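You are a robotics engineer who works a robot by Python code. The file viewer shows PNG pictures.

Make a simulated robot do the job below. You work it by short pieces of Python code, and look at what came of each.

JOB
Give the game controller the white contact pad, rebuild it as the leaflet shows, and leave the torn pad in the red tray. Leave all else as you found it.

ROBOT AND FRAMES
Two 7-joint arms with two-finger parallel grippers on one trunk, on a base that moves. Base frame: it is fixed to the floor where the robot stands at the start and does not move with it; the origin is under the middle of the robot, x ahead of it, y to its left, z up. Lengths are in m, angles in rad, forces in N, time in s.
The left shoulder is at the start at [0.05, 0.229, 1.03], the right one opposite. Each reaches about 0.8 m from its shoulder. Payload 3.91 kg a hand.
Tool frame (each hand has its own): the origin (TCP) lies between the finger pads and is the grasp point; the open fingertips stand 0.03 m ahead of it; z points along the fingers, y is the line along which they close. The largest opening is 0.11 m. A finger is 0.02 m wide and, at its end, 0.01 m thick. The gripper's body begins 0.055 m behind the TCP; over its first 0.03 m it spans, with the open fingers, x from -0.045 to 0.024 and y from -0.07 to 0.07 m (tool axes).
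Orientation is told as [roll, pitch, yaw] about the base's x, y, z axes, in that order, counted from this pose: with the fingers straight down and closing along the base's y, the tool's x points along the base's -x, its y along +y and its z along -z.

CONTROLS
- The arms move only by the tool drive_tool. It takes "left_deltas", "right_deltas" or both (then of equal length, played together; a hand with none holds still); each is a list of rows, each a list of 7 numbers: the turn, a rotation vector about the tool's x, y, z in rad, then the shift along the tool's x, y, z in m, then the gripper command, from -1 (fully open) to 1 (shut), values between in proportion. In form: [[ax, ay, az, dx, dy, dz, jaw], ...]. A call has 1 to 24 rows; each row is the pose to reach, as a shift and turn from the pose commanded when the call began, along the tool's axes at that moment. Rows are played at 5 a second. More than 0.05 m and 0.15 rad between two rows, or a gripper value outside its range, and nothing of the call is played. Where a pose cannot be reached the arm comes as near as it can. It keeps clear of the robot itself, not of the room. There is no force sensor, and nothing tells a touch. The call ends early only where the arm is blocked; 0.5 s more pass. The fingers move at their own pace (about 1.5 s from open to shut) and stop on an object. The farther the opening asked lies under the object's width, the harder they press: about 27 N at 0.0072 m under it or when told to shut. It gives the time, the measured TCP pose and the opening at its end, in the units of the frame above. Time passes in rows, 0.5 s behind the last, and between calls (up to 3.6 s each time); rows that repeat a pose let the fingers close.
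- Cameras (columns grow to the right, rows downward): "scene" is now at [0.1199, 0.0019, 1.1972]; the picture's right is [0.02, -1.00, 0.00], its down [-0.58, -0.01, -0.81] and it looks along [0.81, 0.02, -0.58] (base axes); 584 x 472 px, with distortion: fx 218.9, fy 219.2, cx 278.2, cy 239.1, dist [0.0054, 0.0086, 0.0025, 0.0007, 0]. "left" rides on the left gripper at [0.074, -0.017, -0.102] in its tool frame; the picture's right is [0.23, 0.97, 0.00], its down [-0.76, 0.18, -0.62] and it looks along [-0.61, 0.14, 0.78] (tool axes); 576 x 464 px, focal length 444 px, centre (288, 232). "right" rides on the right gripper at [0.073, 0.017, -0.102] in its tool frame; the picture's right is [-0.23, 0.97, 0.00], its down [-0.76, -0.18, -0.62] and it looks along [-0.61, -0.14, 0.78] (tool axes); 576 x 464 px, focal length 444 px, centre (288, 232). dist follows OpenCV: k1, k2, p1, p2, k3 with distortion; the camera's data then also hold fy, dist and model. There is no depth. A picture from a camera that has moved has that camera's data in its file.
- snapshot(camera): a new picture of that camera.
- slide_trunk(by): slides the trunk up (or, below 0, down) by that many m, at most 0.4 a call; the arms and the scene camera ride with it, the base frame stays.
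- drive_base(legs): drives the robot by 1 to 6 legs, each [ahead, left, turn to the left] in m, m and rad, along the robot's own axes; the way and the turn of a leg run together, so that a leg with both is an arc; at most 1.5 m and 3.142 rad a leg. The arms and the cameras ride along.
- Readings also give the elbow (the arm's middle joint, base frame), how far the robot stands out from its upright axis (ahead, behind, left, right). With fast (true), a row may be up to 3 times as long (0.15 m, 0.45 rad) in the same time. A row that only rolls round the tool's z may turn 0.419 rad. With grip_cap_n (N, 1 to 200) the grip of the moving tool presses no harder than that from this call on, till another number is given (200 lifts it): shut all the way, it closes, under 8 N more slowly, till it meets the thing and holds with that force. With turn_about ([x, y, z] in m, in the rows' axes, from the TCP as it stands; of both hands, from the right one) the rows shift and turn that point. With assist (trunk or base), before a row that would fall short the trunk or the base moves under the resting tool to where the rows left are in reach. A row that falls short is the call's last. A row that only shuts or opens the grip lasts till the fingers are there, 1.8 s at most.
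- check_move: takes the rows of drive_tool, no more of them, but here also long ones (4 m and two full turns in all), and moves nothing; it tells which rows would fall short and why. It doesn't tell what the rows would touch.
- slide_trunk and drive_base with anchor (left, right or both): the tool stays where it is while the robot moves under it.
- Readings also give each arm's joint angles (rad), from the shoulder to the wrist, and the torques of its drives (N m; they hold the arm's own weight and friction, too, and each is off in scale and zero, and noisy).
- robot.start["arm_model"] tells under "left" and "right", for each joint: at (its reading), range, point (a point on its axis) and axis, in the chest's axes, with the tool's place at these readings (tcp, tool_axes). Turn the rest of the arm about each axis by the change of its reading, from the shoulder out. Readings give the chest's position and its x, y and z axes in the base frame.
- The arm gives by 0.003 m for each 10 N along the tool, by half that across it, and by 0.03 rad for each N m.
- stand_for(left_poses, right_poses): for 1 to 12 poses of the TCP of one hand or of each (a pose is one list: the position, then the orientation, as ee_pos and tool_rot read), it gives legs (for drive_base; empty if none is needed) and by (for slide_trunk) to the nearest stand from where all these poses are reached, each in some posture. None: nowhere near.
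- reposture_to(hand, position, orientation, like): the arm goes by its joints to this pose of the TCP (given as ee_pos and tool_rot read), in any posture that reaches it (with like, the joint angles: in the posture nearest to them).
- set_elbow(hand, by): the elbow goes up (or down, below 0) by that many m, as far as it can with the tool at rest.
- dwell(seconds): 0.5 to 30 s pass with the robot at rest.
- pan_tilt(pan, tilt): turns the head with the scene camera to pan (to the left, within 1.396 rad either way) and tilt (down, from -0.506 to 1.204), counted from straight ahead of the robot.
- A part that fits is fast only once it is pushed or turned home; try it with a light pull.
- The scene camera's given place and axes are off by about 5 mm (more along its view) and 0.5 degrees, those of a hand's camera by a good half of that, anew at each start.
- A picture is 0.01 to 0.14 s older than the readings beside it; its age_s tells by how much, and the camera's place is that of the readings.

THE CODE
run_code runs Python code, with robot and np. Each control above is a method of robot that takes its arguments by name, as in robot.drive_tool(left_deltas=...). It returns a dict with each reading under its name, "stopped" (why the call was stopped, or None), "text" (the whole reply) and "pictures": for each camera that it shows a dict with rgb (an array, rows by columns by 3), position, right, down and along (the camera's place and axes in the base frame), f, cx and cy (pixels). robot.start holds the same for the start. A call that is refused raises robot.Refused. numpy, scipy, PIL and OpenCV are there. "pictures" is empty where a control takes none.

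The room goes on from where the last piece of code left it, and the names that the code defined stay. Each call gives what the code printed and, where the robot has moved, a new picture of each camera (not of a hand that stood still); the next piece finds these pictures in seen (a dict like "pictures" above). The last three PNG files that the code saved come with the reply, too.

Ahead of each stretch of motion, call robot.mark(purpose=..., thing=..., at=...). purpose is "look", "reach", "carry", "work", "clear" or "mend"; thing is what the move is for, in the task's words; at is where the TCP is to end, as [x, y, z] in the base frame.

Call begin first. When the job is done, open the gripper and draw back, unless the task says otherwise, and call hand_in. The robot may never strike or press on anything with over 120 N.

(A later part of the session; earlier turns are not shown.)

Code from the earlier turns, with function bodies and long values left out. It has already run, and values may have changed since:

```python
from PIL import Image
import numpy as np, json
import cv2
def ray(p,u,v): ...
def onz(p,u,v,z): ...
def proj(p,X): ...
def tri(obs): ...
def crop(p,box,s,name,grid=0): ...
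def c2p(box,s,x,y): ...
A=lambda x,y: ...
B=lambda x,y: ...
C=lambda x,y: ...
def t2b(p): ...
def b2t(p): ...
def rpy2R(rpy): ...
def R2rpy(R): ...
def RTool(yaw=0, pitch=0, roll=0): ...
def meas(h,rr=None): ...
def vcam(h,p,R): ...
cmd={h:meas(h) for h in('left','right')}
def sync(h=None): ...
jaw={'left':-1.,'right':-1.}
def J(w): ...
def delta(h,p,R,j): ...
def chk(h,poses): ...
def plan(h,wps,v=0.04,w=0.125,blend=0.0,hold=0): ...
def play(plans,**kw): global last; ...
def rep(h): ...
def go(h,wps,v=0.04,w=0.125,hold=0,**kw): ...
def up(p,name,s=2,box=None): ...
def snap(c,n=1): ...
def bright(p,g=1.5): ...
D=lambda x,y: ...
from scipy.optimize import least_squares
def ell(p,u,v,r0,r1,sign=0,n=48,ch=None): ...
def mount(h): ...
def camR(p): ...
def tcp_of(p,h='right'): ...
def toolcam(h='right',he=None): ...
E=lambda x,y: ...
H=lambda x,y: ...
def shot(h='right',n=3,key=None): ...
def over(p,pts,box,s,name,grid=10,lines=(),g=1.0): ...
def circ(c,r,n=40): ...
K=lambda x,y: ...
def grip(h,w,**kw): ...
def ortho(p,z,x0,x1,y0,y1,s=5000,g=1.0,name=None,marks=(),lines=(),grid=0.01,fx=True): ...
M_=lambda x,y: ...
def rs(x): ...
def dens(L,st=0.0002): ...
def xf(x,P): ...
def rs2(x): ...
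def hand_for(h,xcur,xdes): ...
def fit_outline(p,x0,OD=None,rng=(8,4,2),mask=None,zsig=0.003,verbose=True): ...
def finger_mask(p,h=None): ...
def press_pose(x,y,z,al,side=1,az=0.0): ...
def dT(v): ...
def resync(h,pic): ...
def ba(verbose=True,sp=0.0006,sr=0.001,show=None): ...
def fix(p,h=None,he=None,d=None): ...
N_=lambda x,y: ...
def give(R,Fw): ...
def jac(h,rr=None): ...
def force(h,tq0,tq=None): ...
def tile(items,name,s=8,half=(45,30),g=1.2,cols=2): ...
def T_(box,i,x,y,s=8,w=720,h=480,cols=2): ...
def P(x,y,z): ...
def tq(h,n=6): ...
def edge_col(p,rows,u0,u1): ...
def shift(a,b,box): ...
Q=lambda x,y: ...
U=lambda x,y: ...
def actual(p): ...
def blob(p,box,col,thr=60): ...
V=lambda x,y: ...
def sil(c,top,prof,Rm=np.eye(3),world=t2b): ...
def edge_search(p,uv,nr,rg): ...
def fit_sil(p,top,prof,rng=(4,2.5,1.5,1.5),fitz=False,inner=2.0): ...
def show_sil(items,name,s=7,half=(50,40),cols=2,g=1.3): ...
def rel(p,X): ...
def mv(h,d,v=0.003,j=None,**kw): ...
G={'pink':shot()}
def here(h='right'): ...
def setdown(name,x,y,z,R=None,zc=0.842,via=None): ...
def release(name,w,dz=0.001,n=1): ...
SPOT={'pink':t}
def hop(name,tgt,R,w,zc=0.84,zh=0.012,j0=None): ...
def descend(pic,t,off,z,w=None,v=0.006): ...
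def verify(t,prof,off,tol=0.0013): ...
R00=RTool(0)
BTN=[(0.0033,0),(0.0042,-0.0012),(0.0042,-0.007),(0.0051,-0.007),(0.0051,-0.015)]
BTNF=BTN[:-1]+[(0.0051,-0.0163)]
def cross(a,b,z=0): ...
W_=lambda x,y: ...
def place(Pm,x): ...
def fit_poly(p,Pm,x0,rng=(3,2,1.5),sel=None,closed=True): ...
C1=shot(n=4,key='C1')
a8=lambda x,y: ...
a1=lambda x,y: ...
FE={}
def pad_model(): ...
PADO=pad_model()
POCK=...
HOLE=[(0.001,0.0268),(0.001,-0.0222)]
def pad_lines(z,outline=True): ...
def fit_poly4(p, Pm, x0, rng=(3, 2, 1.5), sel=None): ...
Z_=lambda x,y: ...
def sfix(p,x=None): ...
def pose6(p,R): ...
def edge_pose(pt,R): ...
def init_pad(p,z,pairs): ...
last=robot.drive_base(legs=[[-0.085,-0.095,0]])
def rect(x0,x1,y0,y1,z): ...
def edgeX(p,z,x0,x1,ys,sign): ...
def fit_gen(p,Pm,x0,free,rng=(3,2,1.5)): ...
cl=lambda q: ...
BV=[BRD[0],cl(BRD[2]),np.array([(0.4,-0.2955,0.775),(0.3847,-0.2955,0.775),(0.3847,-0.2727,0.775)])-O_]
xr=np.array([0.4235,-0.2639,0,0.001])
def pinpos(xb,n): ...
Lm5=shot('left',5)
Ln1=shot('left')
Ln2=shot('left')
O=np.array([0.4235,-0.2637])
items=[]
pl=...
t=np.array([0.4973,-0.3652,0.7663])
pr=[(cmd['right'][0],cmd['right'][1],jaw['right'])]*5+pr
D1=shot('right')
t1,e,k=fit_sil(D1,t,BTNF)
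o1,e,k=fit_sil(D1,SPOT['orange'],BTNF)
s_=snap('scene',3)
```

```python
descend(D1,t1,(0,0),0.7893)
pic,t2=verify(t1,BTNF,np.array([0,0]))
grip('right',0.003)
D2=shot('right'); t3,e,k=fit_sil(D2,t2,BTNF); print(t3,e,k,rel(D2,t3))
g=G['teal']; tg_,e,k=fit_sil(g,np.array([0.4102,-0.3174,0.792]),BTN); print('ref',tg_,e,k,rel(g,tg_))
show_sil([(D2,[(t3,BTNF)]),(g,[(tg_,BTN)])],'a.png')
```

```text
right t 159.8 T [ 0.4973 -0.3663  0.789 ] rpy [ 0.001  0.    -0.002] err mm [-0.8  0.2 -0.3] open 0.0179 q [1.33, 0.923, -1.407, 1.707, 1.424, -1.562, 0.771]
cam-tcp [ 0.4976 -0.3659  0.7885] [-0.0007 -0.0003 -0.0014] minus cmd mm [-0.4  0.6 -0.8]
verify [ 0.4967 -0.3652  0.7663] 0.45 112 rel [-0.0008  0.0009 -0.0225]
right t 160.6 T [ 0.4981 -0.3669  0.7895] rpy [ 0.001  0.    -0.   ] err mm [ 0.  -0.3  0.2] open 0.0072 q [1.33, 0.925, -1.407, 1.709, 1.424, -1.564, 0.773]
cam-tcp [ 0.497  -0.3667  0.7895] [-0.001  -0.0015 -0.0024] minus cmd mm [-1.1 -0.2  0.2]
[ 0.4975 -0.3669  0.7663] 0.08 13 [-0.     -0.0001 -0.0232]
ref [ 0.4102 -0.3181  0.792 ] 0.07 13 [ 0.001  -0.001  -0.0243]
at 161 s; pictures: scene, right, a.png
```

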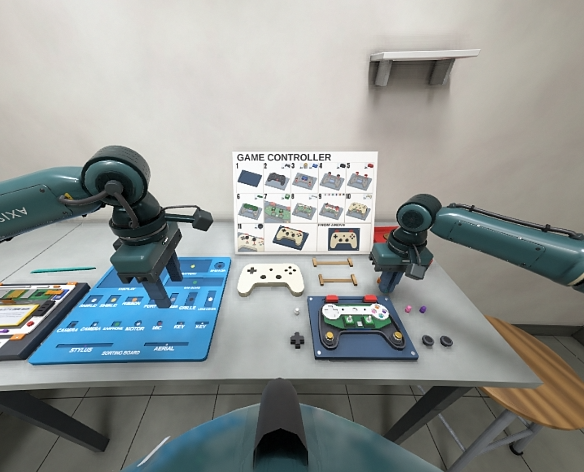

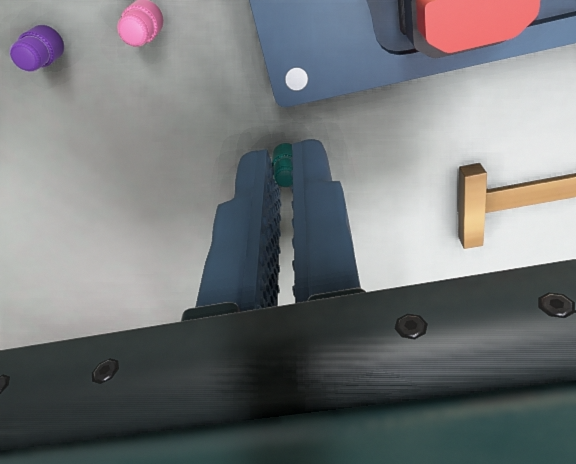

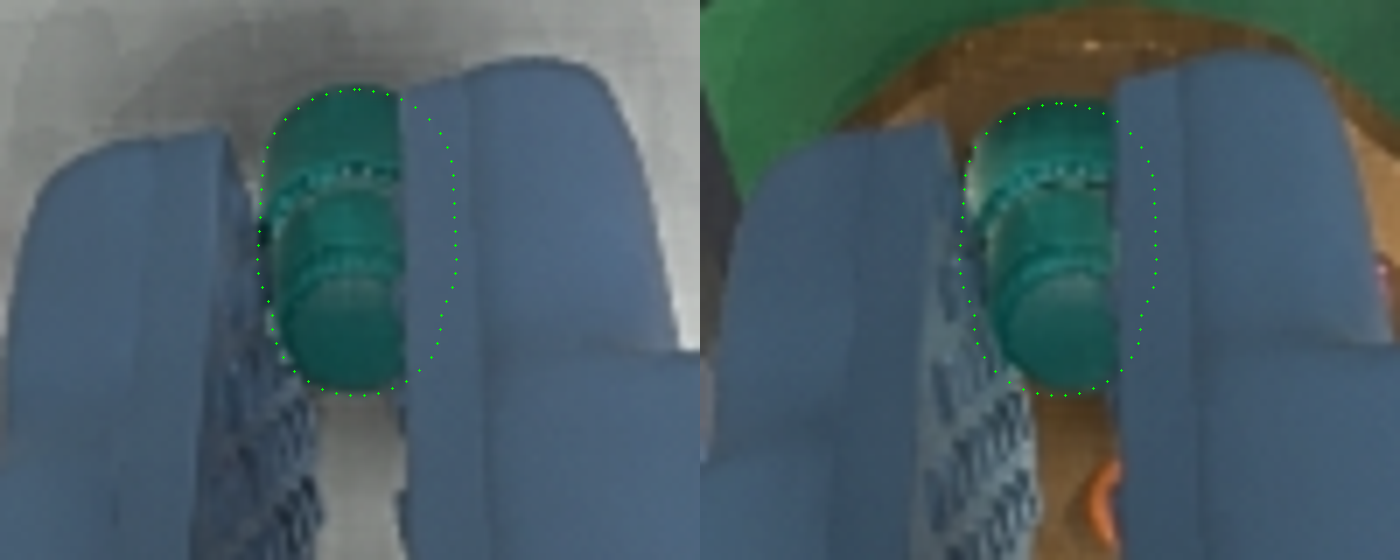

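```python
def carry(name,x,y,z,R=None,zc=0.840):
    p=here();R=cmd['right'][1] if R is None else R
    robot.mark(purpose="carry",thing=name,at=P(x,y,z-0.009).tolist())
    e=np.array([x,y]);d=e-p[:2];u=d/np.linalg.norm(d)
    a=p[:2]+u*0.02;b=e-u*0.012
    go('right',[(P(p[0],p[1],p[2]+0.012),None,None,0.012),(P(*(p[:2]+u*0.004),zc-0.015),None,None,0.025),(P(*a,zc),None,None,0.025),(P(*b,zc-0.002),R,None),(P(x,y,z+0.005),R,None,0.012),(P(x,y,z),R,None,0.008)],v=0.03)
carry('teal button',0.4100,-0.3168,0.8245)
D3=shot('right'); tqr=np.array(last['right_joint torques'])
x3,e,k=fit_poly4(D3,pad_lines(0.778),[0.4235,-0.2637,0.005]); print(x3,e,k)
x3b,e,k=fit_gen(D3,[np.vstack([q,q[:1]]) for q in pad_lines(0.778)],[0.4235,-0.2637,0.005,0],[0,1,2]); print(x3b,e,k)
over(D3,[],(190,60,420,260),5,'a.png',20,lines=[place(q,x3)+[0,0,x3[3]] for q in pad_lines(0.778)])
crop(D3,(190,60,420,260),5,'b.png',20)
```

```text
right t 163.1 T [ 0.4091 -0.3161  0.8249] rpy [ 0.001  0.    -0.   ] err mm [-0.9  0.7  0.4] open 0.0072 q [1.398, 0.99, -1.403, 2.098, 1.501, -1.637, 1.1]
cam-tcp [ 0.4105 -0.3163  0.8236] [ 0.0004 -0.     -0.0022] minus cmd mm [ 0.5  0.5 -0.9]
[ 0.4237 -0.2646  0.0018  0.0014] 0.21 611
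[ 0.4245 -0.2641 -0.0001  0.    ] 0.24 773
at 163 s; pictures: scene, right, a.png, b.png
```

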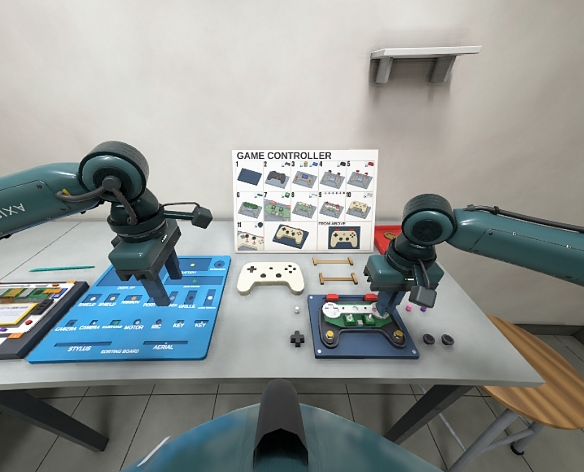

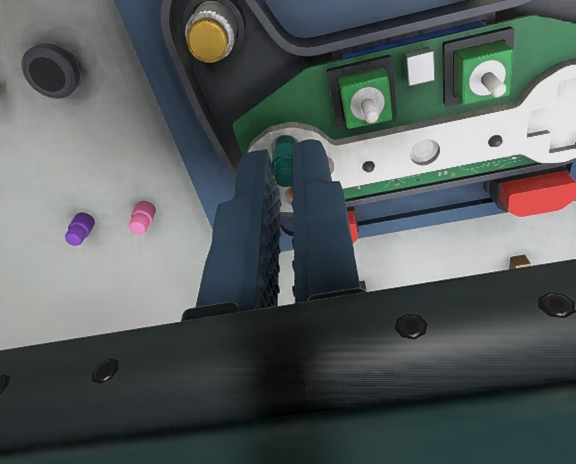

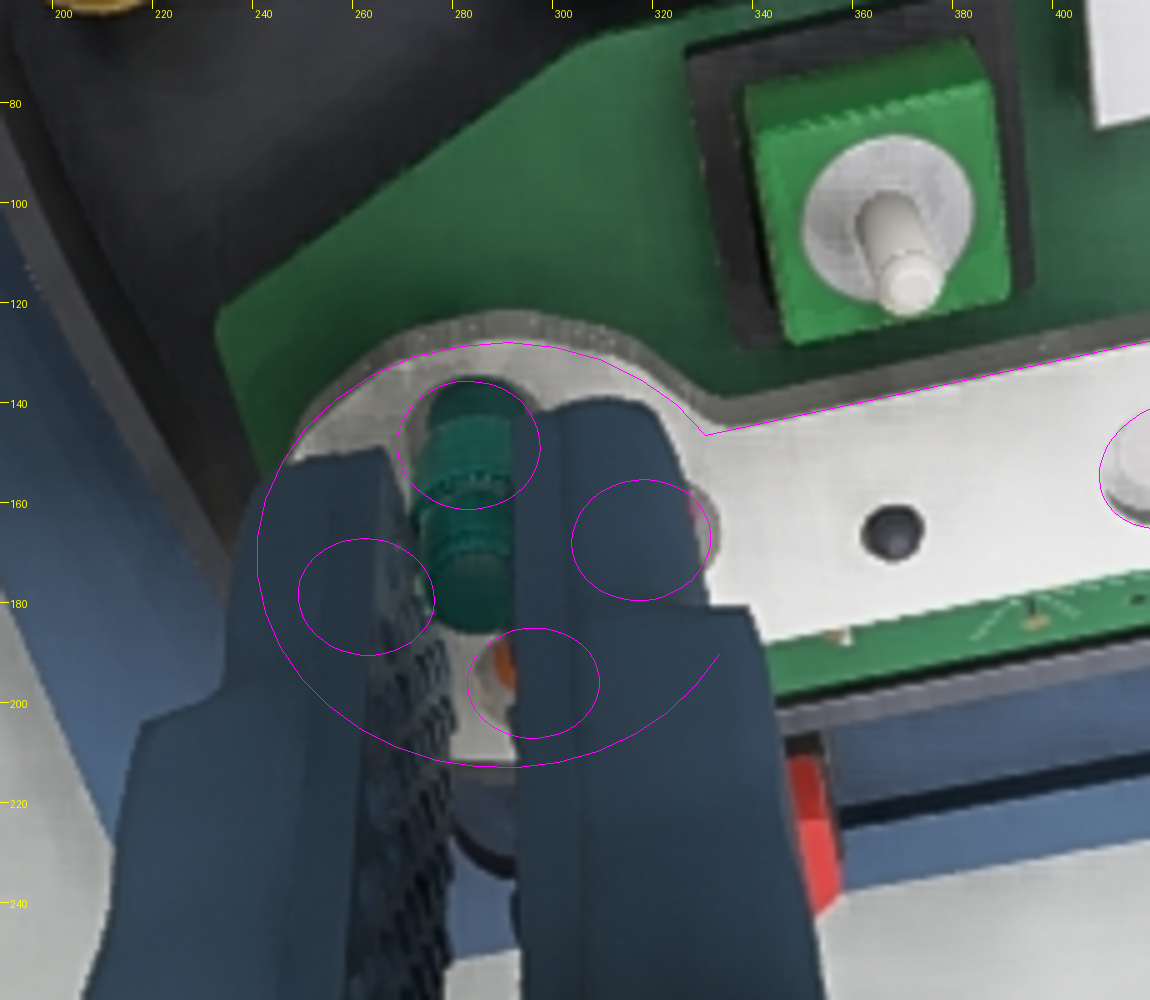

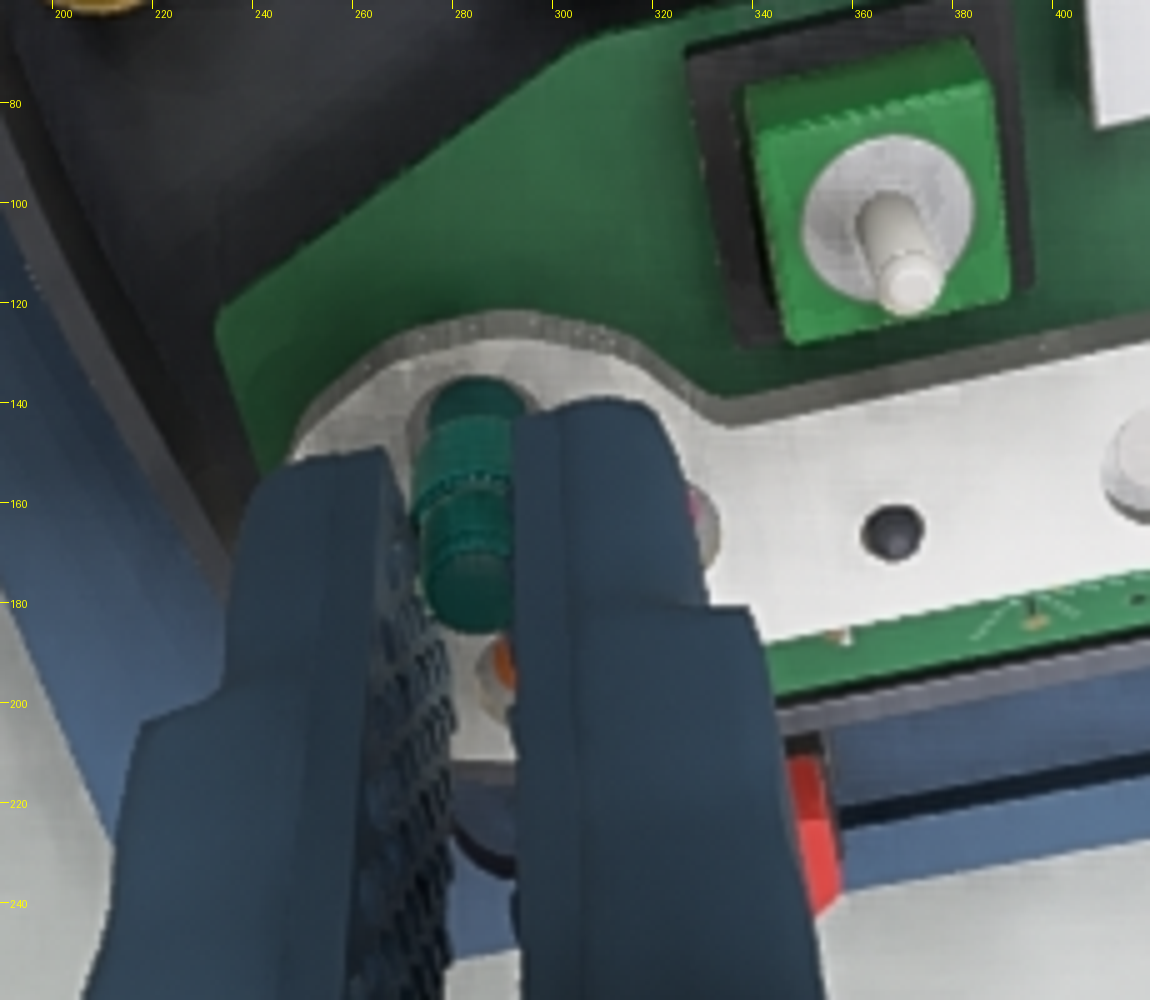

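```python
def corridor(uv):
    u,v=uv[:,0],uv[:,1]
    return (u<290.3)&(u>np.interp(v,[149,165,178,200],[268,272.5,276.5,281])*(v>148))
def fit_held(p,top,prof,rng=(3,2,1.2),cor=corridor):
    c=fix(p);top=np.array(top,float)
    for rg in rng:
        uv,nr=sil(c,top,prof);ok=cor(uv);uv,nr=uv[ok],nr[ok];d,g=edge_search(p,uv,nr,rg);w=np.minimum(g/np.median(g),1.3)
        s=least_squares(lambda x:(nr@x-d)*w,[0,0],loss='cauchy',f_scale=0.5)
        u0=proj(c,t2b(top))[0];top=b2t(onz(c,*(u0+s.x),top[2]))
    return top,round(float(np.median(np.abs(s.fun))),2),len(uv)
def toolrel(p,X):
    Pp,Rr_=actual(p);return Rr_.T@(t2b(X)-Pp)
it=[]
for n,p,t0,prof in [('D2',D2,t3,BTNF)]+[(n,G[n],np.r_[O+POCK[n],0.792],BTN) for n in ['teal','orange','pink','purple']]:
    t0=np.array(t0,float); Pp,Rr_=actual(p); q=toolrel(p,t0); q[1]=0; t0=b2t(Pp+Rr_@q)
    tt,e,k=fit_held(p,t0,prof); print(n,tt,e,k,'tool',toolrel(p,tt)*1000); it.append((p,[(tt,prof)]))
show_sil(it,'a.png',s=8,half=(30,36),cols=3)
```

```text
D2 [ 0.4975 -0.3666  0.7663] 0.14 43 tool [ 0.1263  0.2248 23.2135]
teal [ 0.4101 -0.3172  0.792 ] 0.23 42 tool [-0.7687 -0.0349 24.2874]
orange [ 0.4325 -0.317   0.792 ] 0.23 40 tool [ 0.7467 -0.3422 23.6382]
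pink [ 0.4201 -0.3063  0.792 ] 0.51 48 tool [ 5.4419 -0.3309 23.6039]
purple [ 0.4218 -0.3292  0.792 ] 0.23 37 tool [-4.0612 -0.5041 23.9953]
at 163 s; pictures: a.png
```

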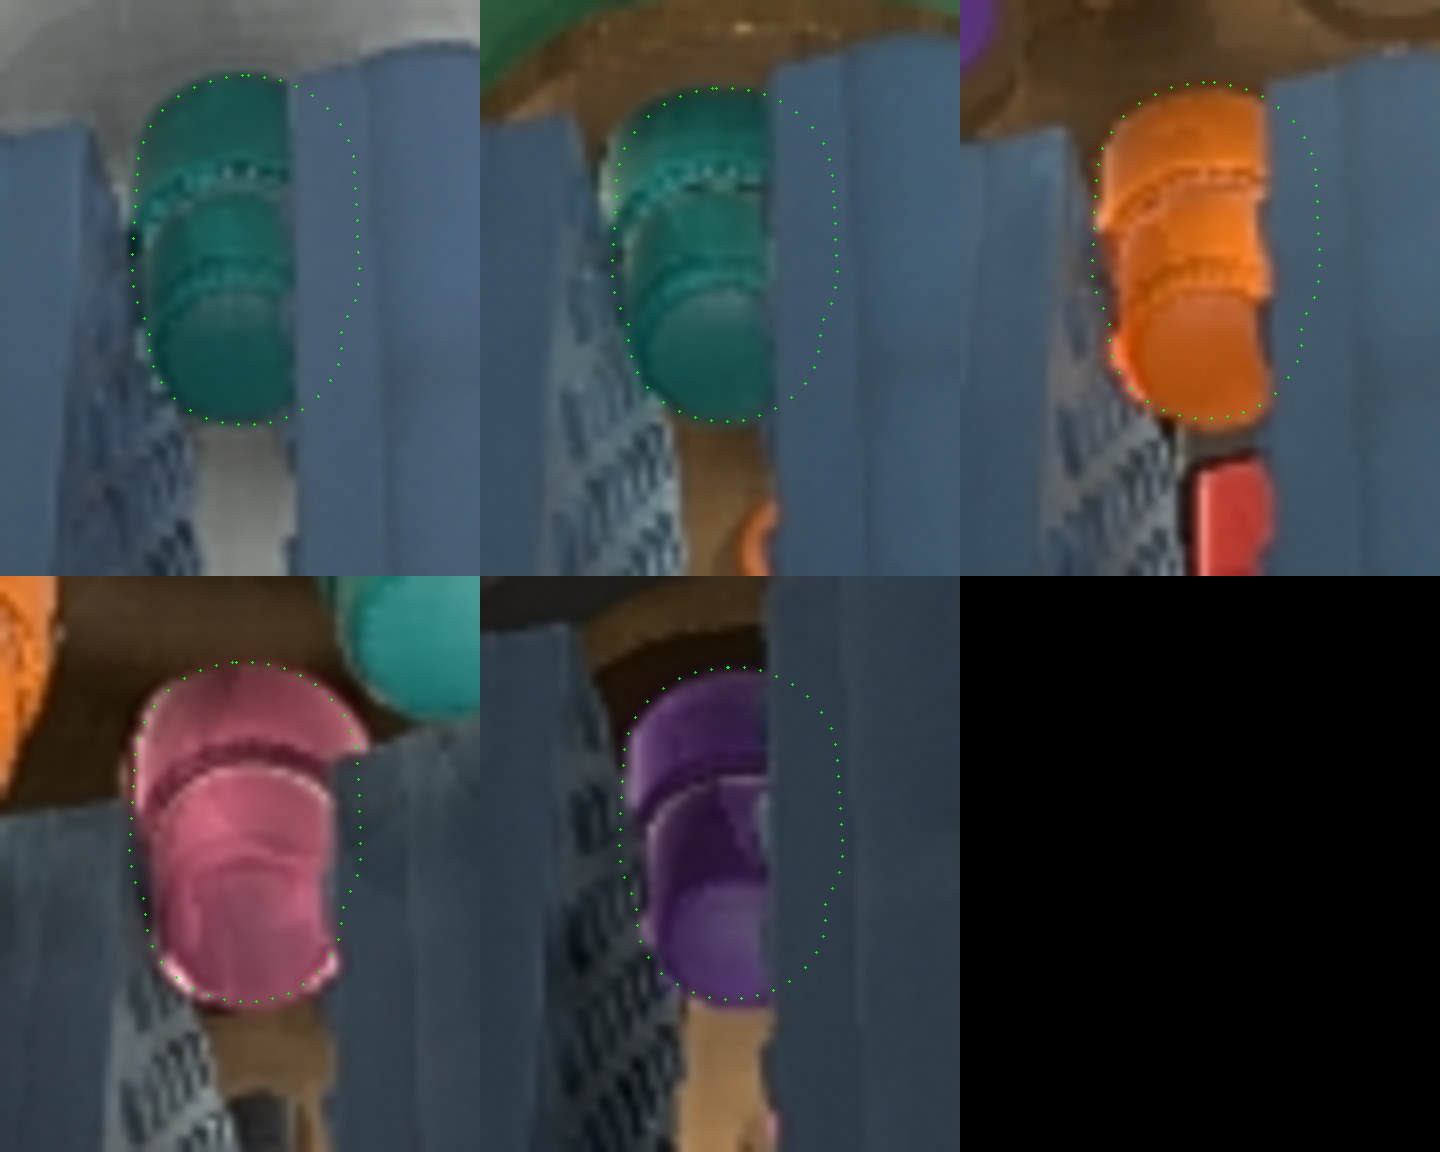

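```python
FM=np.zeros((464,576),np.uint8)
cv2.fillPoly(FM,[np.array([(266,149),(248,151),(240,157),(236,170),(234,196),(218,204),(192,315),(280,310),(280,200),(276,178),(272,165)])],1)
cv2.fillPoly(FM,[np.array([(292,143),(308,139),(318,140),(324,148),(330,180),(339,181),(362,292),(293,303)])],1)
cv2.fillPoly(FM,[np.array([[0,340],[576,252],[576,464],[0,464]])],1)
def held_mask(p,q,prof=BTNF,extra=(),FMx=None,dil=5):
    m=(FM if FMx is None else FMx).copy();c=fix(p);Pp,Rr_=actual(p)
    for top,pr_ in [(b2t(Pp+Rr_@q),prof)]+list(extra):
        cv2.fillPoly(m,[np.round(sil(c,np.array(top),pr_)[0]).astype(np.int32)],1)
    return cv2.dilate(m,np.ones((dil,dil),np.uint8))>0
def fit_loc(p,Pm,x0,free,m,rng=(3,2,1.5),near=None,rad=0.05):
    c=fix(p);x=np.array(x0,float);free=list(free)
    D_=np.vstack([dens(q,0.0004) for q in Pm])
    def full(y): z=x.copy();z[free]=y;return z
    f=lambda y,Q:proj(c,t2b(place(Q,y)+[0,0,y[3]]))
    for rg in rng:
        uv=f(x,D_);tg=np.gradient(uv,axis=0);ln=np.linalg.norm(tg,axis=1);tg/=ln[:,None]+1e-9;nr=np.c_[-tg[:,1],tg[:,0]]
        ok=(uv[:,0]>3)&(uv[:,0]<572)&(uv[:,1]>3)&(uv[:,1]<340)&(ln<3*np.median(ln));ok[ok]&=~m[uv[ok,1].astype(int),uv[ok,0].astype(int)]
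        if near is not None: ok&=np.linalg.norm(D_[:,:2]-near,axis=1)<rad
        d,g=edge_search(p,uv[ok],nr[ok],rg);w=np.minimum(g/np.median(g),1.3);tgt=uv[ok]+d[:,None]*nr[ok]
        s=least_squares(lambda y:((f(full(y),D_[ok])-tgt)*nr[ok]).sum(1)*w,x[free],x_scale=np.array([.001,.001,.02,.001])[free],loss='cauchy',f_scale=0.5);x=full(s.x)
    return x,round(float(np.median(np.abs(s.fun))),2),int(ok.sum())
PL=[PADO+[0,0,0.778]]+[np.vstack([q,q[:1]]) for q in pad_lines(0.778,False)]
qh=np.array([0.0001,-0.0001,0.0232])
def pock(x,n): return place([[*(POCK[n] if n!='dpad' else (-0.003,0.0525)),0.778]],x)[0]+[0,0,x[3]]
for nm_,p,q in [('D3',D3,qh),('Gteal',G['teal'],np.array([-0.0007,0,0.0243]))]:
    m=held_mask(p,q)
    for free,rad in [([0,1],0.025),([0,1,2],0.045),([0,1,2,3],0.2)]:
        x,e,k=fit_loc(p,PL,[0.4245,-0.2638,0.002,0],free,m,near=np.array(POCK['teal']),rad=rad)
        Pp,Rr_=actual(p);b=b2t(Pp+Rr_@(q+[0,0,0.0163]))
        print(nm_,x,e,k,'pocket - button base (mm)',(pock(x,'teal')-b)*1000)
        if free==[0,1]: over(p,[],(200,100,420,230),6,nm_+'.png',20,lines=[place(q_,x)+[0,0,x[3]] for q_ in PL],g=1.2)
```

```text
D3 [ 0.4242 -0.2638  0.002   0.    ] 0.28 178 pocket - button base (mm) [ 0.376  -0.0928 -6.7471]
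D3 [ 0.4245 -0.2638 -0.0027  0.    ] 0.25 241 pocket - button base (mm) [ 0.3742 -0.0465 -6.7471]
D3 [ 0.4245 -0.264  -0.0005 -0.0001] 0.2 686 pocket - button base (mm) [ 0.4653 -0.2674 -6.8441]
Gteal [ 0.4242 -0.2647  0.002   0.    ] 0.38 96 pocket - button base (mm) [-0.0172 -0.0532  2.3121]
Gteal [ 0.4242 -0.2646  0.0072  0.    ] 0.28 152 pocket - button base (mm) [ 0.1976 -0.0966  2.3121]
Gteal [ 0.4236 -0.2649  0.0064  0.0009] 0.27 557 pocket - button base (mm) [-0.3665 -0.3521  3.2341]
at 163 s; pictures: D3.png, Gteal.png
```

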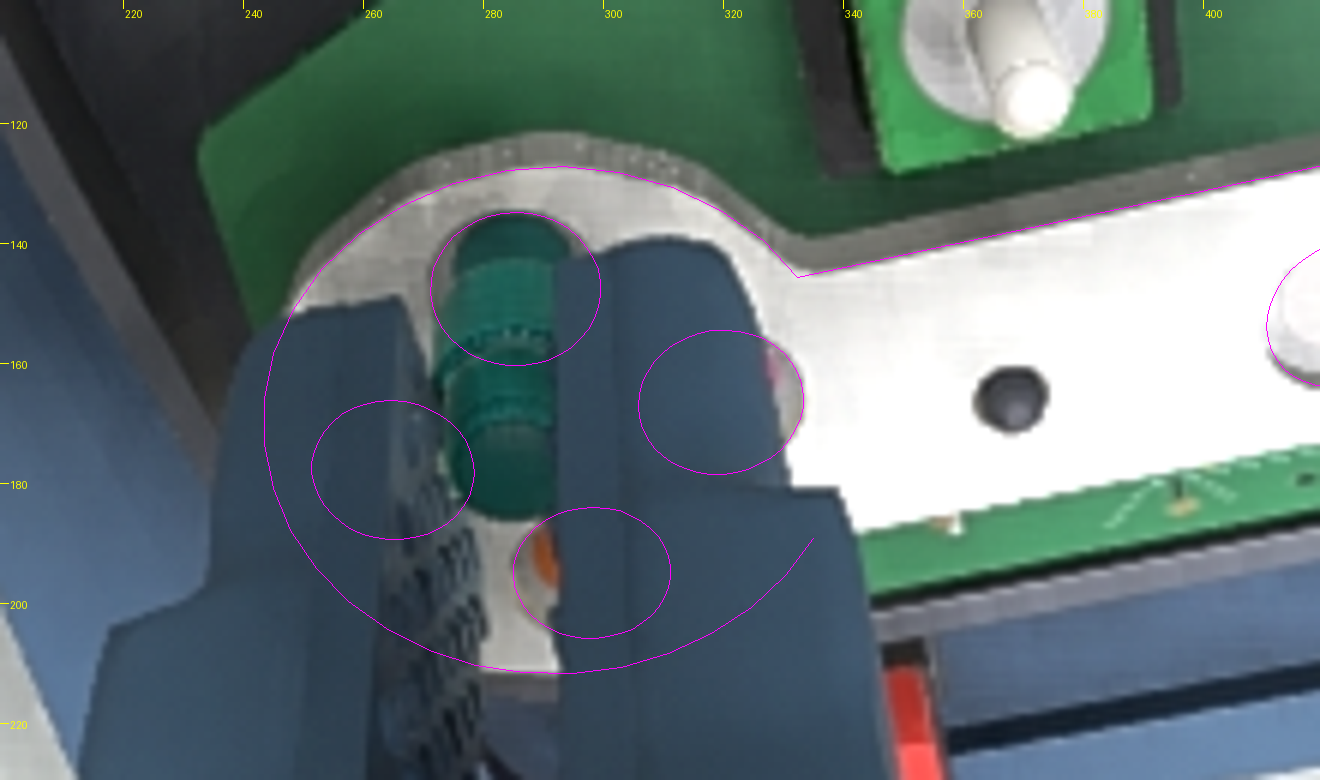

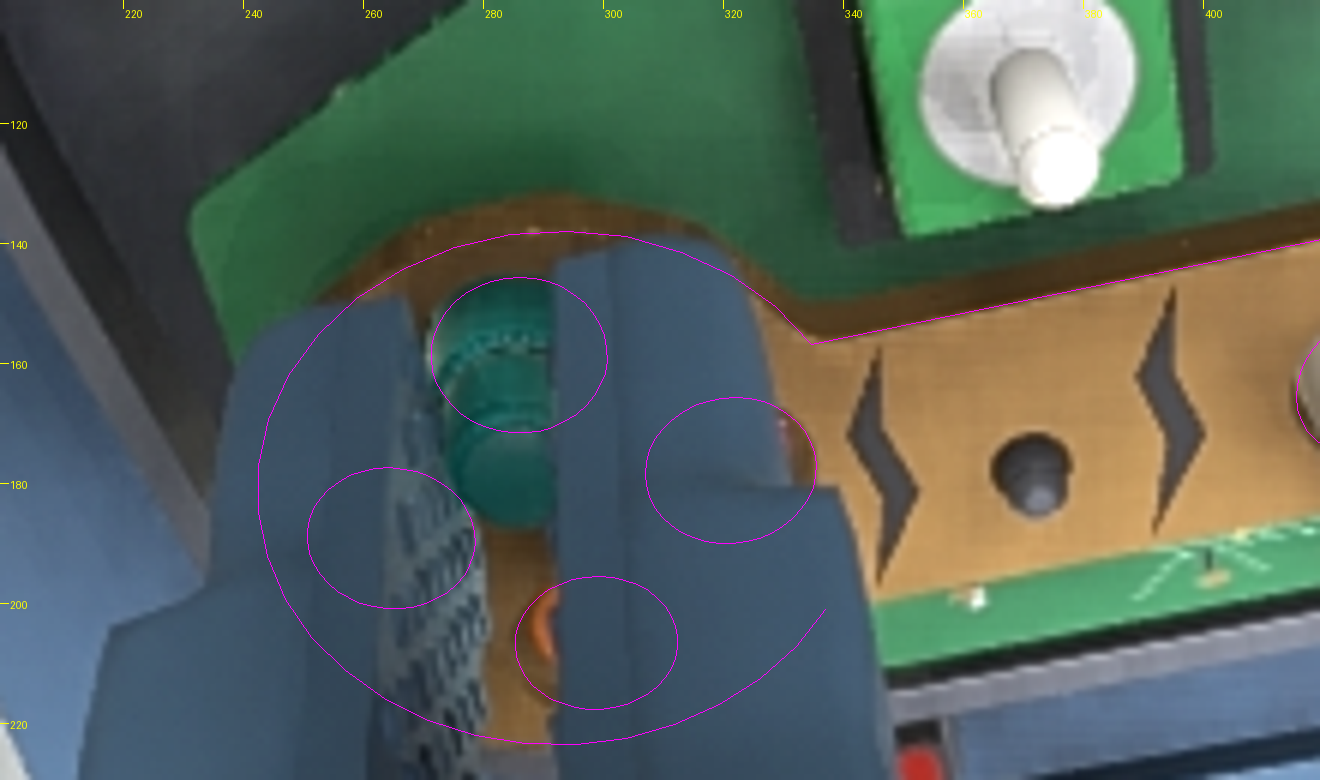

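```python
print(FE); print([ (np.array(b).mean(0).round(4),len(b)) for b in BV]); print(xr)
def padboard(p,m,tag):
    xb_,e,k=fit_loc(p,BV,[0.4238,-0.264,0.0,0],[0,1,2],m,rng=(4,3,2,1.5)) if np.abs(np.array(BV[0]).mean(0)[0])<0.2 else fit_loc(p,BV,[0,0,0,0],[0,1,2],m,rng=(4,3,2,1.5))
    xp_,e2,k2=fit_loc(p,PL,[0.4242,-0.264,0.002,0],[0,1,2],m,rng=(4,3,2,1.5))
    print(tag,'board',xb_,e,k,'pad',xp_,e2,k2,'diff',(xp_-xb_)[:3]*1000)
    return xb_,xp_
res={}
for tag,p in [('Gteal',G['teal']),('Gorange',G['orange']),('Gpad',G['pad']),('C1',C1),('D3',D3),('Lm5',Lm5),('Ln1',Ln1),('Ln2',Ln2)]:
    m=cv2.erode(finger_mask(p).astype(np.uint8),np.ones((3,3),np.uint8))>0
    res[tag]=padboard(p,m,tag)
for tag,p in [('Gteal',G['teal']),('D3',D3)]:
    xb_,xp_=res[tag]
    over(p,[],(310,20,576,230),5,tag+'.png',20,lines=[place(q_,xp_) for q_ in PL]+[place(q_,xb_) for q_ in BV],g=1.0)
```

```text
{'tear2a': array([ 0.4191, -0.2788,  0.777 ]), 'tear2b': array([ 0.4243, -0.2749,  0.7771]), 'tear3a': array([ 0.4188, -0.2507,  0.7775]), 'tear3b': array([ 0.4241, -0.2466,  0.7772]), 'tear1b': array([ 0.4243, -0.2931,  0.7771]), 'brd1': array([ 0.4388, -0.2657,  0.7718]), 'brd2': array([ 0.4393, -0.2513,  0.7723]), 'brd3': array([ 0.4383, -0.2341,  0.7725]), 'brd4': array([ 0.439 , -0.2744,  0.7723]), 'pinR': array([ 0.4247, -0.2859,  0.78  ]), 'pinL': array([ 0.4248, -0.2373,  0.7796]), 'frR_FR': array([ 0.3847, -0.2955,  0.7749]), 'frR_BR': array([ 0.4072, -0.2954,  0.7749]), 'frR_BL': array([ 0.4071, -0.2726,  0.7752]), 'frL_BR': array([ 0.407 , -0.2549,  0.7755]), 'modR_BR': array([ 0.4036, -0.292 ,  0.7826]), 'modR_BL': array([ 0.403 , -0.2763,  0.7834]), 'modL_BR': array([ 0.4038, -0.2512,  0.7824]), 'connBR': array([ 0.3946, -0.2683,  0.7786]), 'connFR': array([ 0.3848, -0.2684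,  0.7786]), 'discR': array([ 0.3956, -0.284 ,  0.783 ]), 'postR': array([ 0.3955, -0.2841,  0.7946])}
[(array([-0.0273, -0.0204,  0.783 ]), 40), (array([-0.0344, -0.0012,  0.7786]), 5), (array([-0.0333, -0.0243,  0.775 ]), 3)]
[ 0.4235 -0.2639  0.      0.001 ]
Gteal board [ 0.4244 -0.2647 -0.0117  0.    ] 0.39 282 pad [ 0.4242 -0.2645  0.0054  0.    ] 0.25 484 diff [-0.197   0.2868 17.0965]
Gorange board [ 0.4247 -0.2646 -0.0056  0.    ] 0.17 192 pad [ 0.4244 -0.2646  0.0039  0.    ] 0.28 780 diff [-0.308   0.0038  9.5177]
Gpad board [ 0.424  -0.262   0.0203  0.    ] 0.33 248 pad [ 0.4234 -0.2634 -0.0011  0.    ] 0.31 623 diff [ -0.6438  -1.3942 -21.3709]
C1 board [ 0.4227 -0.2631  0.02    0.    ] 0.19 197 pad [ 0.4229 -0.2639  0.0057  0.    ] 0.33 1150 diff [  0.2185  -0.8666 -14.2664]
D3 board [ 0.4244 -0.2644 -0.0195  0.    ] 0.51 282 pad [ 0.4244 -0.2641 -0.0002  0.    ] 0.19 601 diff [ 0.063   0.282  19.2679]
Lm5 board [ 0.4227 -0.2612  0.0517  0.    ] 0.4 203 pad [ 0.4233 -0.2621  0.0068  0.    ] 0.3 581 diff [  0.5134  -0.9308 -44.9115]
Ln1 board [ 0.4228 -0.2618  0.0438  0.    ] 0.32 224 pad [ 0.4239 -0.2633  0.0035  0.    ] 0.27 801 diff [  1.0502  -1.5329 -40.2697]
Ln2 board [ 0.4217 -0.2621  0.0332  0.    ] 0.34 266 pad [ 0.4223 -0.2634  0.0033  0.    ] 0.3 260 diff [  0.6575  -1.3801 -29.8468]
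at 163 s; pictures: Gteal.png, D3.png
```

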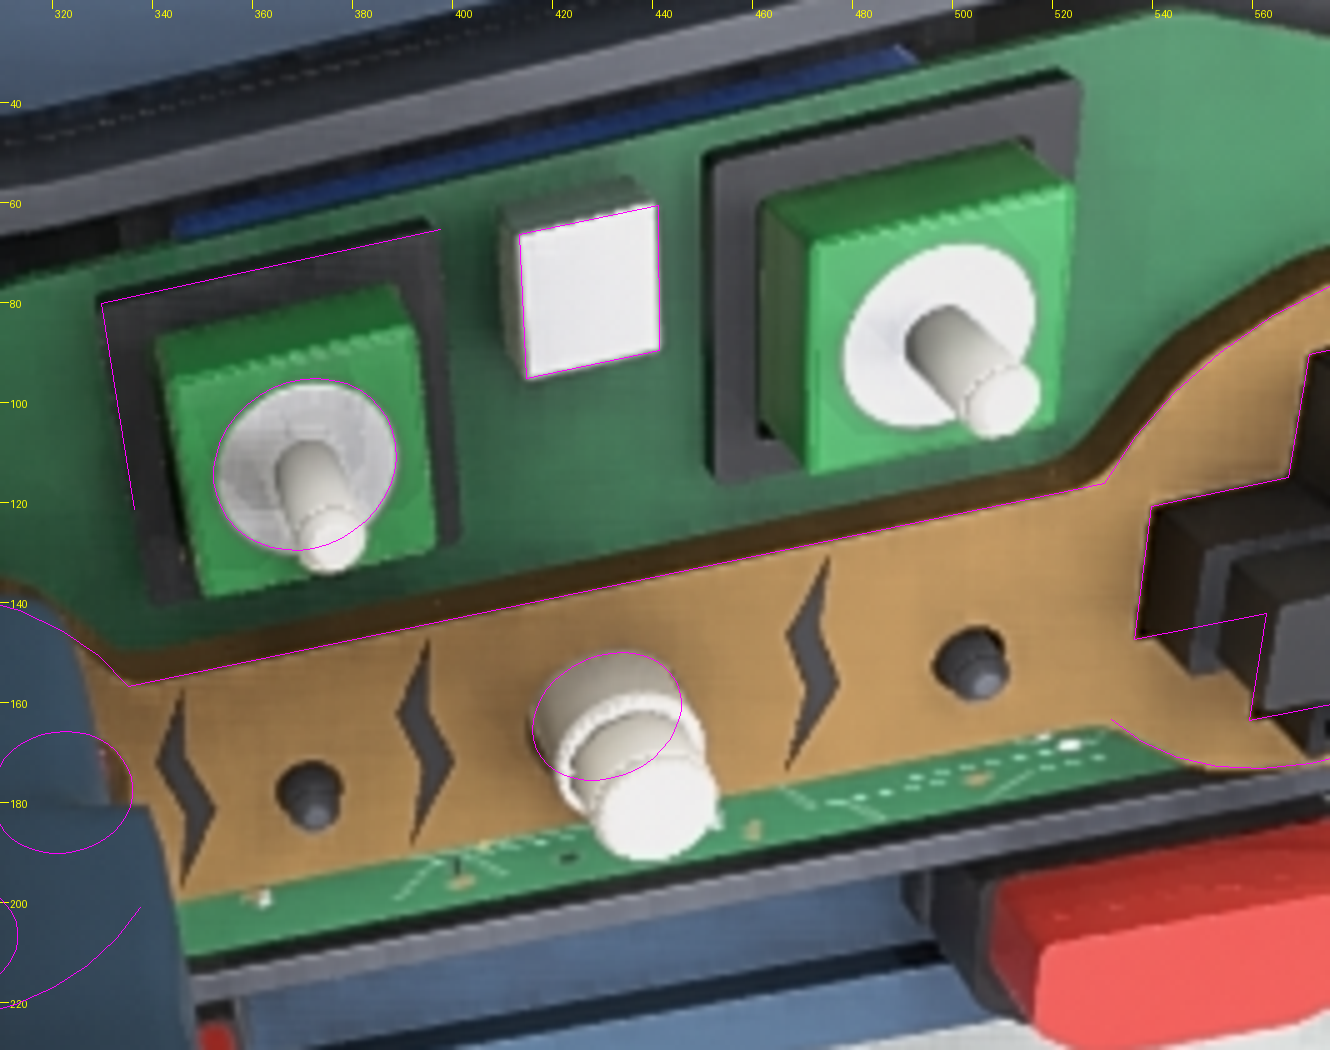

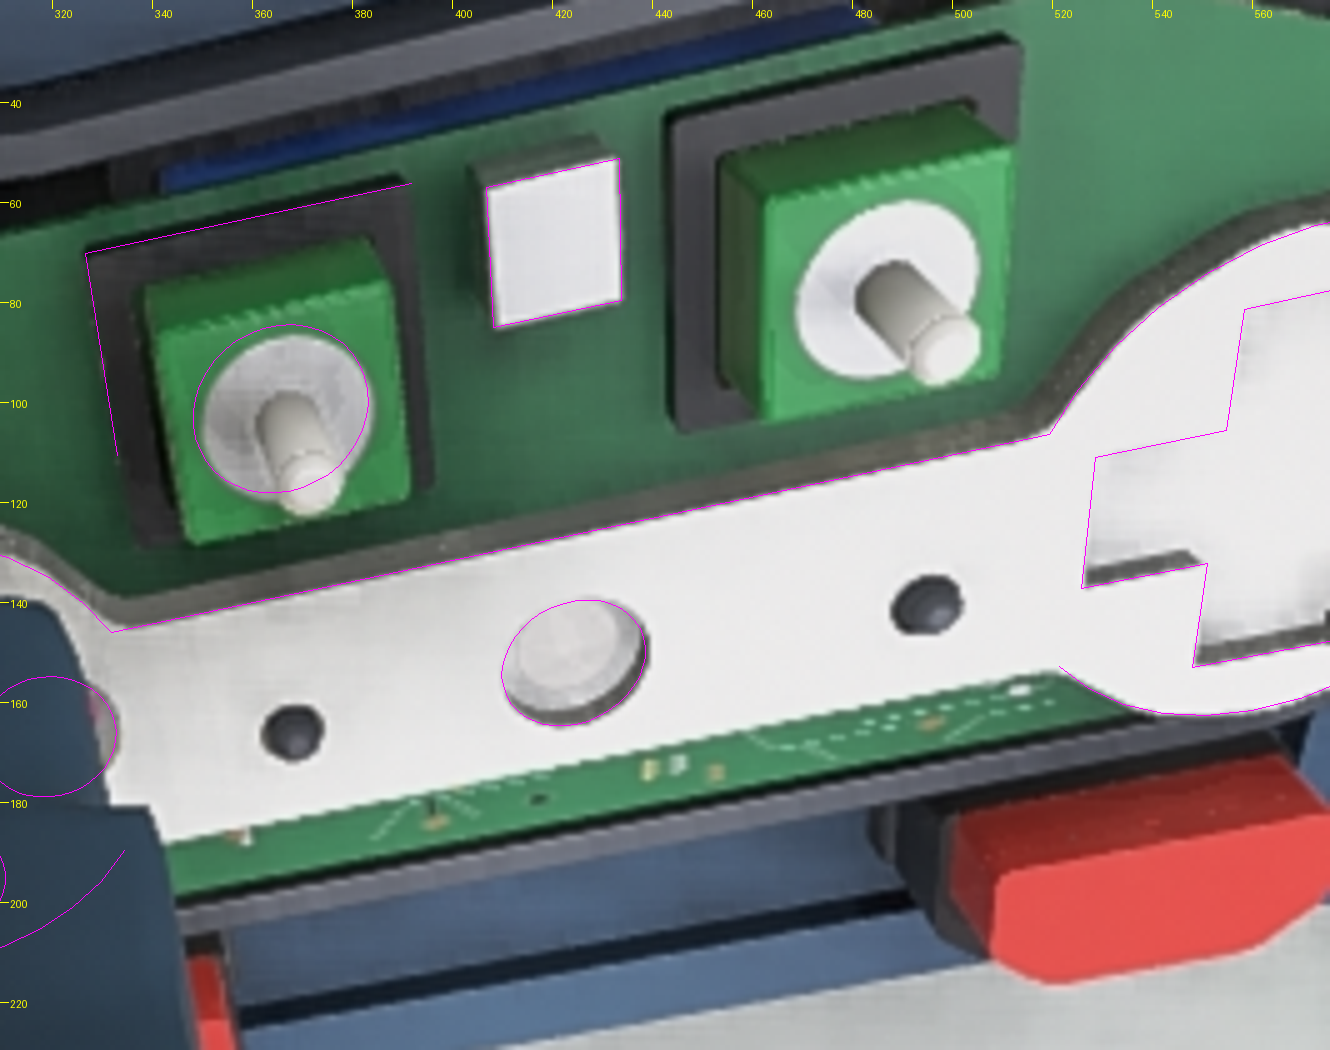

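```python
items=[]
for hi in [1,0]:
  for tag,p in [('Gteal',G['teal']),('D3',D3),('C1',C1),('Ln1',Ln1)]:
    xp_=res[tag][1]
    uv=proj(fix(p),t2b(place([[*HOLE[hi],0.778]],xp_)[0]))[0]; items.append((p,uv)); 
    c=fix(p);X0=place([[*HOLE[hi],0.778]],xp_)[0]
    Jm=np.array([(proj(c,t2b(X0+np.eye(3)[i]*0.001))[0]-uv) for i in range(3)]).T
    print(tag,hi,uv,Jm.round(2).tolist())
tile(items,'a.png',s=18,half=(12,12),g=1.4,cols=4)
```

```text
Gteal 1 [372.2228 177.043 ] [[0.29, 2.6, 0.39], [2.16, -0.51, 1.38]]
D3 1 [367.6897 165.9978] [[0.3, 2.51, 0.36], [2.12, -0.51, 1.28]]
C1 1 [277.9058  95.8378] [[-2.32, 0.59, -0.04], [0.54, 2.26, 0.93]]
Ln1 1 [301.834   78.5106] [[-2.94, -0.79, 0.09], [-0.72, 2.93, 1.09]]
Gteal 0 [504.9454 150.538 ] [[-0.19, 2.83, 1.04], [2.35, -0.55, 1.32]]
D3 0 [495.4289 140.1797] [[-0.14, 2.72, 0.96], [2.3, -0.55, 1.21]]
C1 0 [303.2874 191.3218] [[-2.02, 0.43, 0.06], [0.4, 1.68, 1.15]]
Ln1 0 [270.0685 198.4498] [[-2.47, -0.55, -0.07], [-0.5, 2.03, 1.44]]
(360, 165, 384, 189)
(355, 153, 379, 177)
(265, 83, 289, 107)
(289, 66, 313, 90)
(492, 138, 516, 162)
(483, 128, 507, 152)
(291, 179, 315, 203)
(258, 186, 282, 210)
at 163 s; pictures: a.png
```

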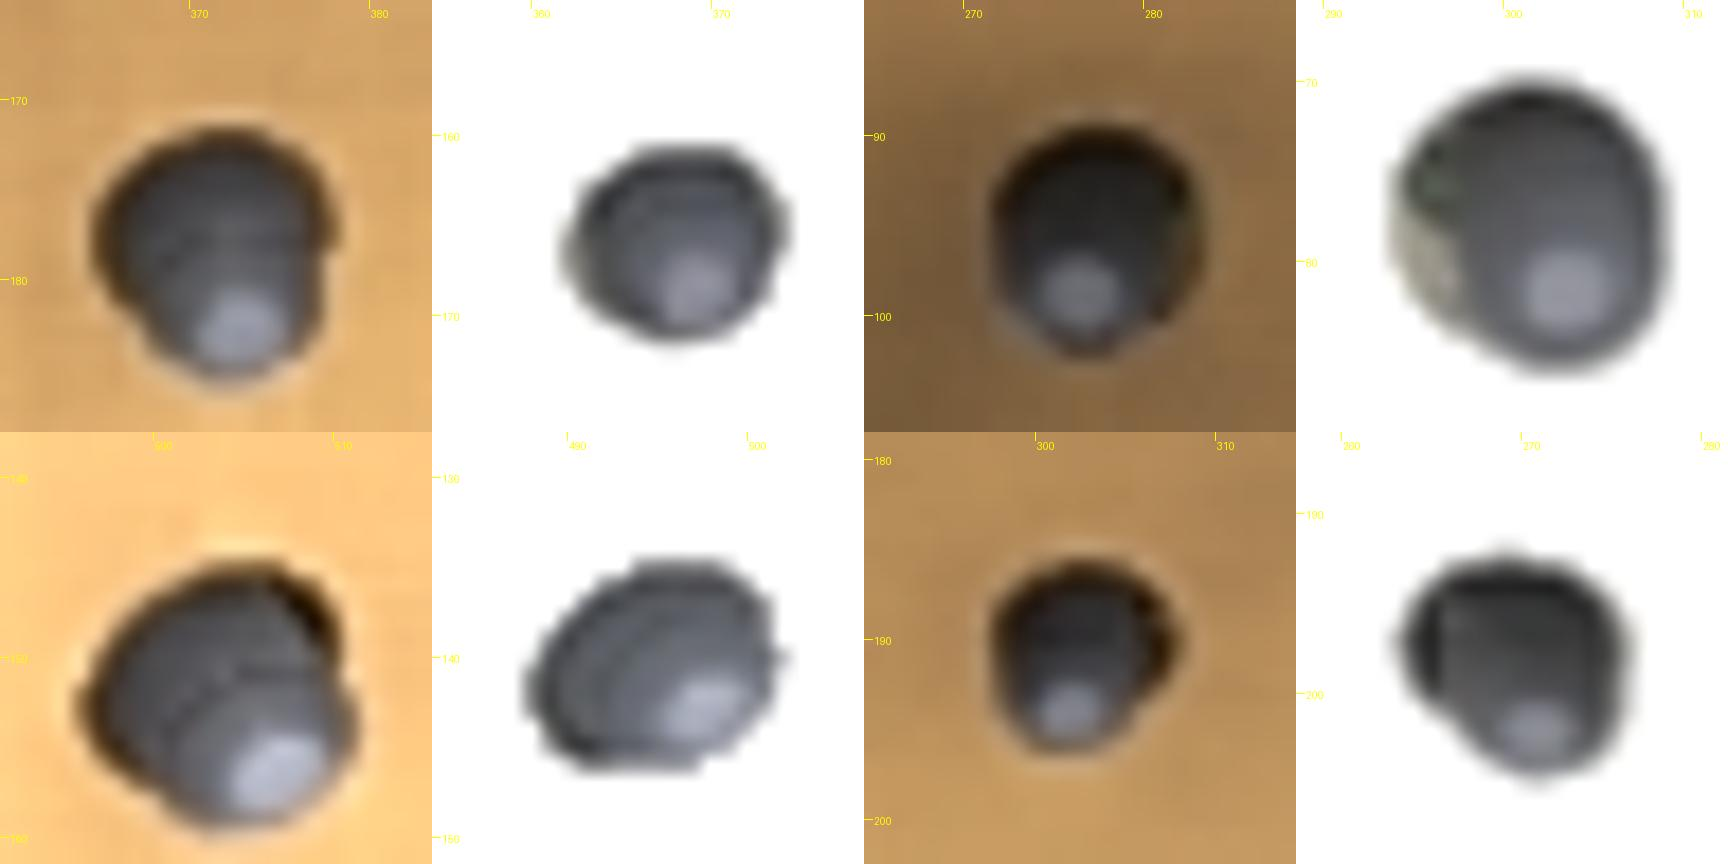

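```python
def lower(d,z,v=0.004):
    p=here();q=np.array([p[0]+d[0],p[1]+d[1],z])
    go('right',[(t2b([q[0],q[1],max(p[2]-0.003,z+0.001)]),None,None,0.003),(t2b(q),None,None,v)])
def look_in(n,q,x0,extra=(),prof=BTNF,name='a.png',FMx=None,pic=None,rad=0.025,ln=0.0163):
    p=shot('right') if pic is None else pic
    m=held_mask(p,q,prof,extra,FMx);near=np.array(POCK[n] if n!='dpad' else (-0.003,0.0525))
    xg,e,k=fit_loc(p,PL,np.r_[x0[:3],0],[0,1,2,3],m,rng=(4,3,2,1.5));Pp,Rr_=actual(p);b=b2t(Pp+Rr_@(q+[0,0,ln]))
    print(' global',xg,e,k,'pocket-base mm',((pock(xg,n)-b)*1000).round(2))
    x=np.r_[xg[:3],0];x,e,k=fit_loc(p,PL,x,[0,1],m,near=near,rad=rad);d=pock(x,n)-b
    print(' local ',x,e,k,'pocket-base mm',(d*1000).round(2),'force',force('right',tqr))
    u,v=proj(fix(p),t2b(b))[0];box=(int(u-60),int(v-50),int(u+60),int(v+50))
    over(p,[],box,7,'t1.png',20,lines=[place(q_,x) for q_ in PL],g=1.2);crop(bright(p,1.3),box,7,'t2.png',20)
    W=Image.new('RGB',(1680,700));W.paste(Image.open('t1.png'),(0,0));W.paste(Image.open('t2.png'),(840,0));W.save(name)
    import os;os.remove('t1.png');os.remove('t2.png')
    return p,x,d
robot.mark(purpose="work",thing="teal button",at=P(0.4103,-0.3169,0.8155).tolist())
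lower((0.0003,-0.0001),0.8140)
D4,x4,d4=look_in('teal',qh,[0.4243,-0.2639,0.0])
```

```text
right t 164.1 T [ 0.41   -0.3173  0.8188] rpy [ 0.    -0.003 -0.002] err mm [-0.3 -0.4  4.8] open 0.0072 q [1.384, 0.988, -1.41, 2.094, 1.482, -1.625, 1.096]
cam-tcp [ 0.4107 -0.3159  0.8183] [ 0.0004 -0.0031 -0.0034] minus cmd mm [0.4 1.  4.3]
 global [ 0.4238 -0.2647 -0.0009 -0.0001] 0.22 648 pocket-base mm [-0.93 -0.49 -1.13]
 local  [ 0.4238 -0.2644 -0.0009  0.    ] 0.35 167 pocket-base mm [-0.99 -0.24 -1.06] force [ 1.4  0.8 -9.8]
at 164 s; pictures: scene, right, a.png
```

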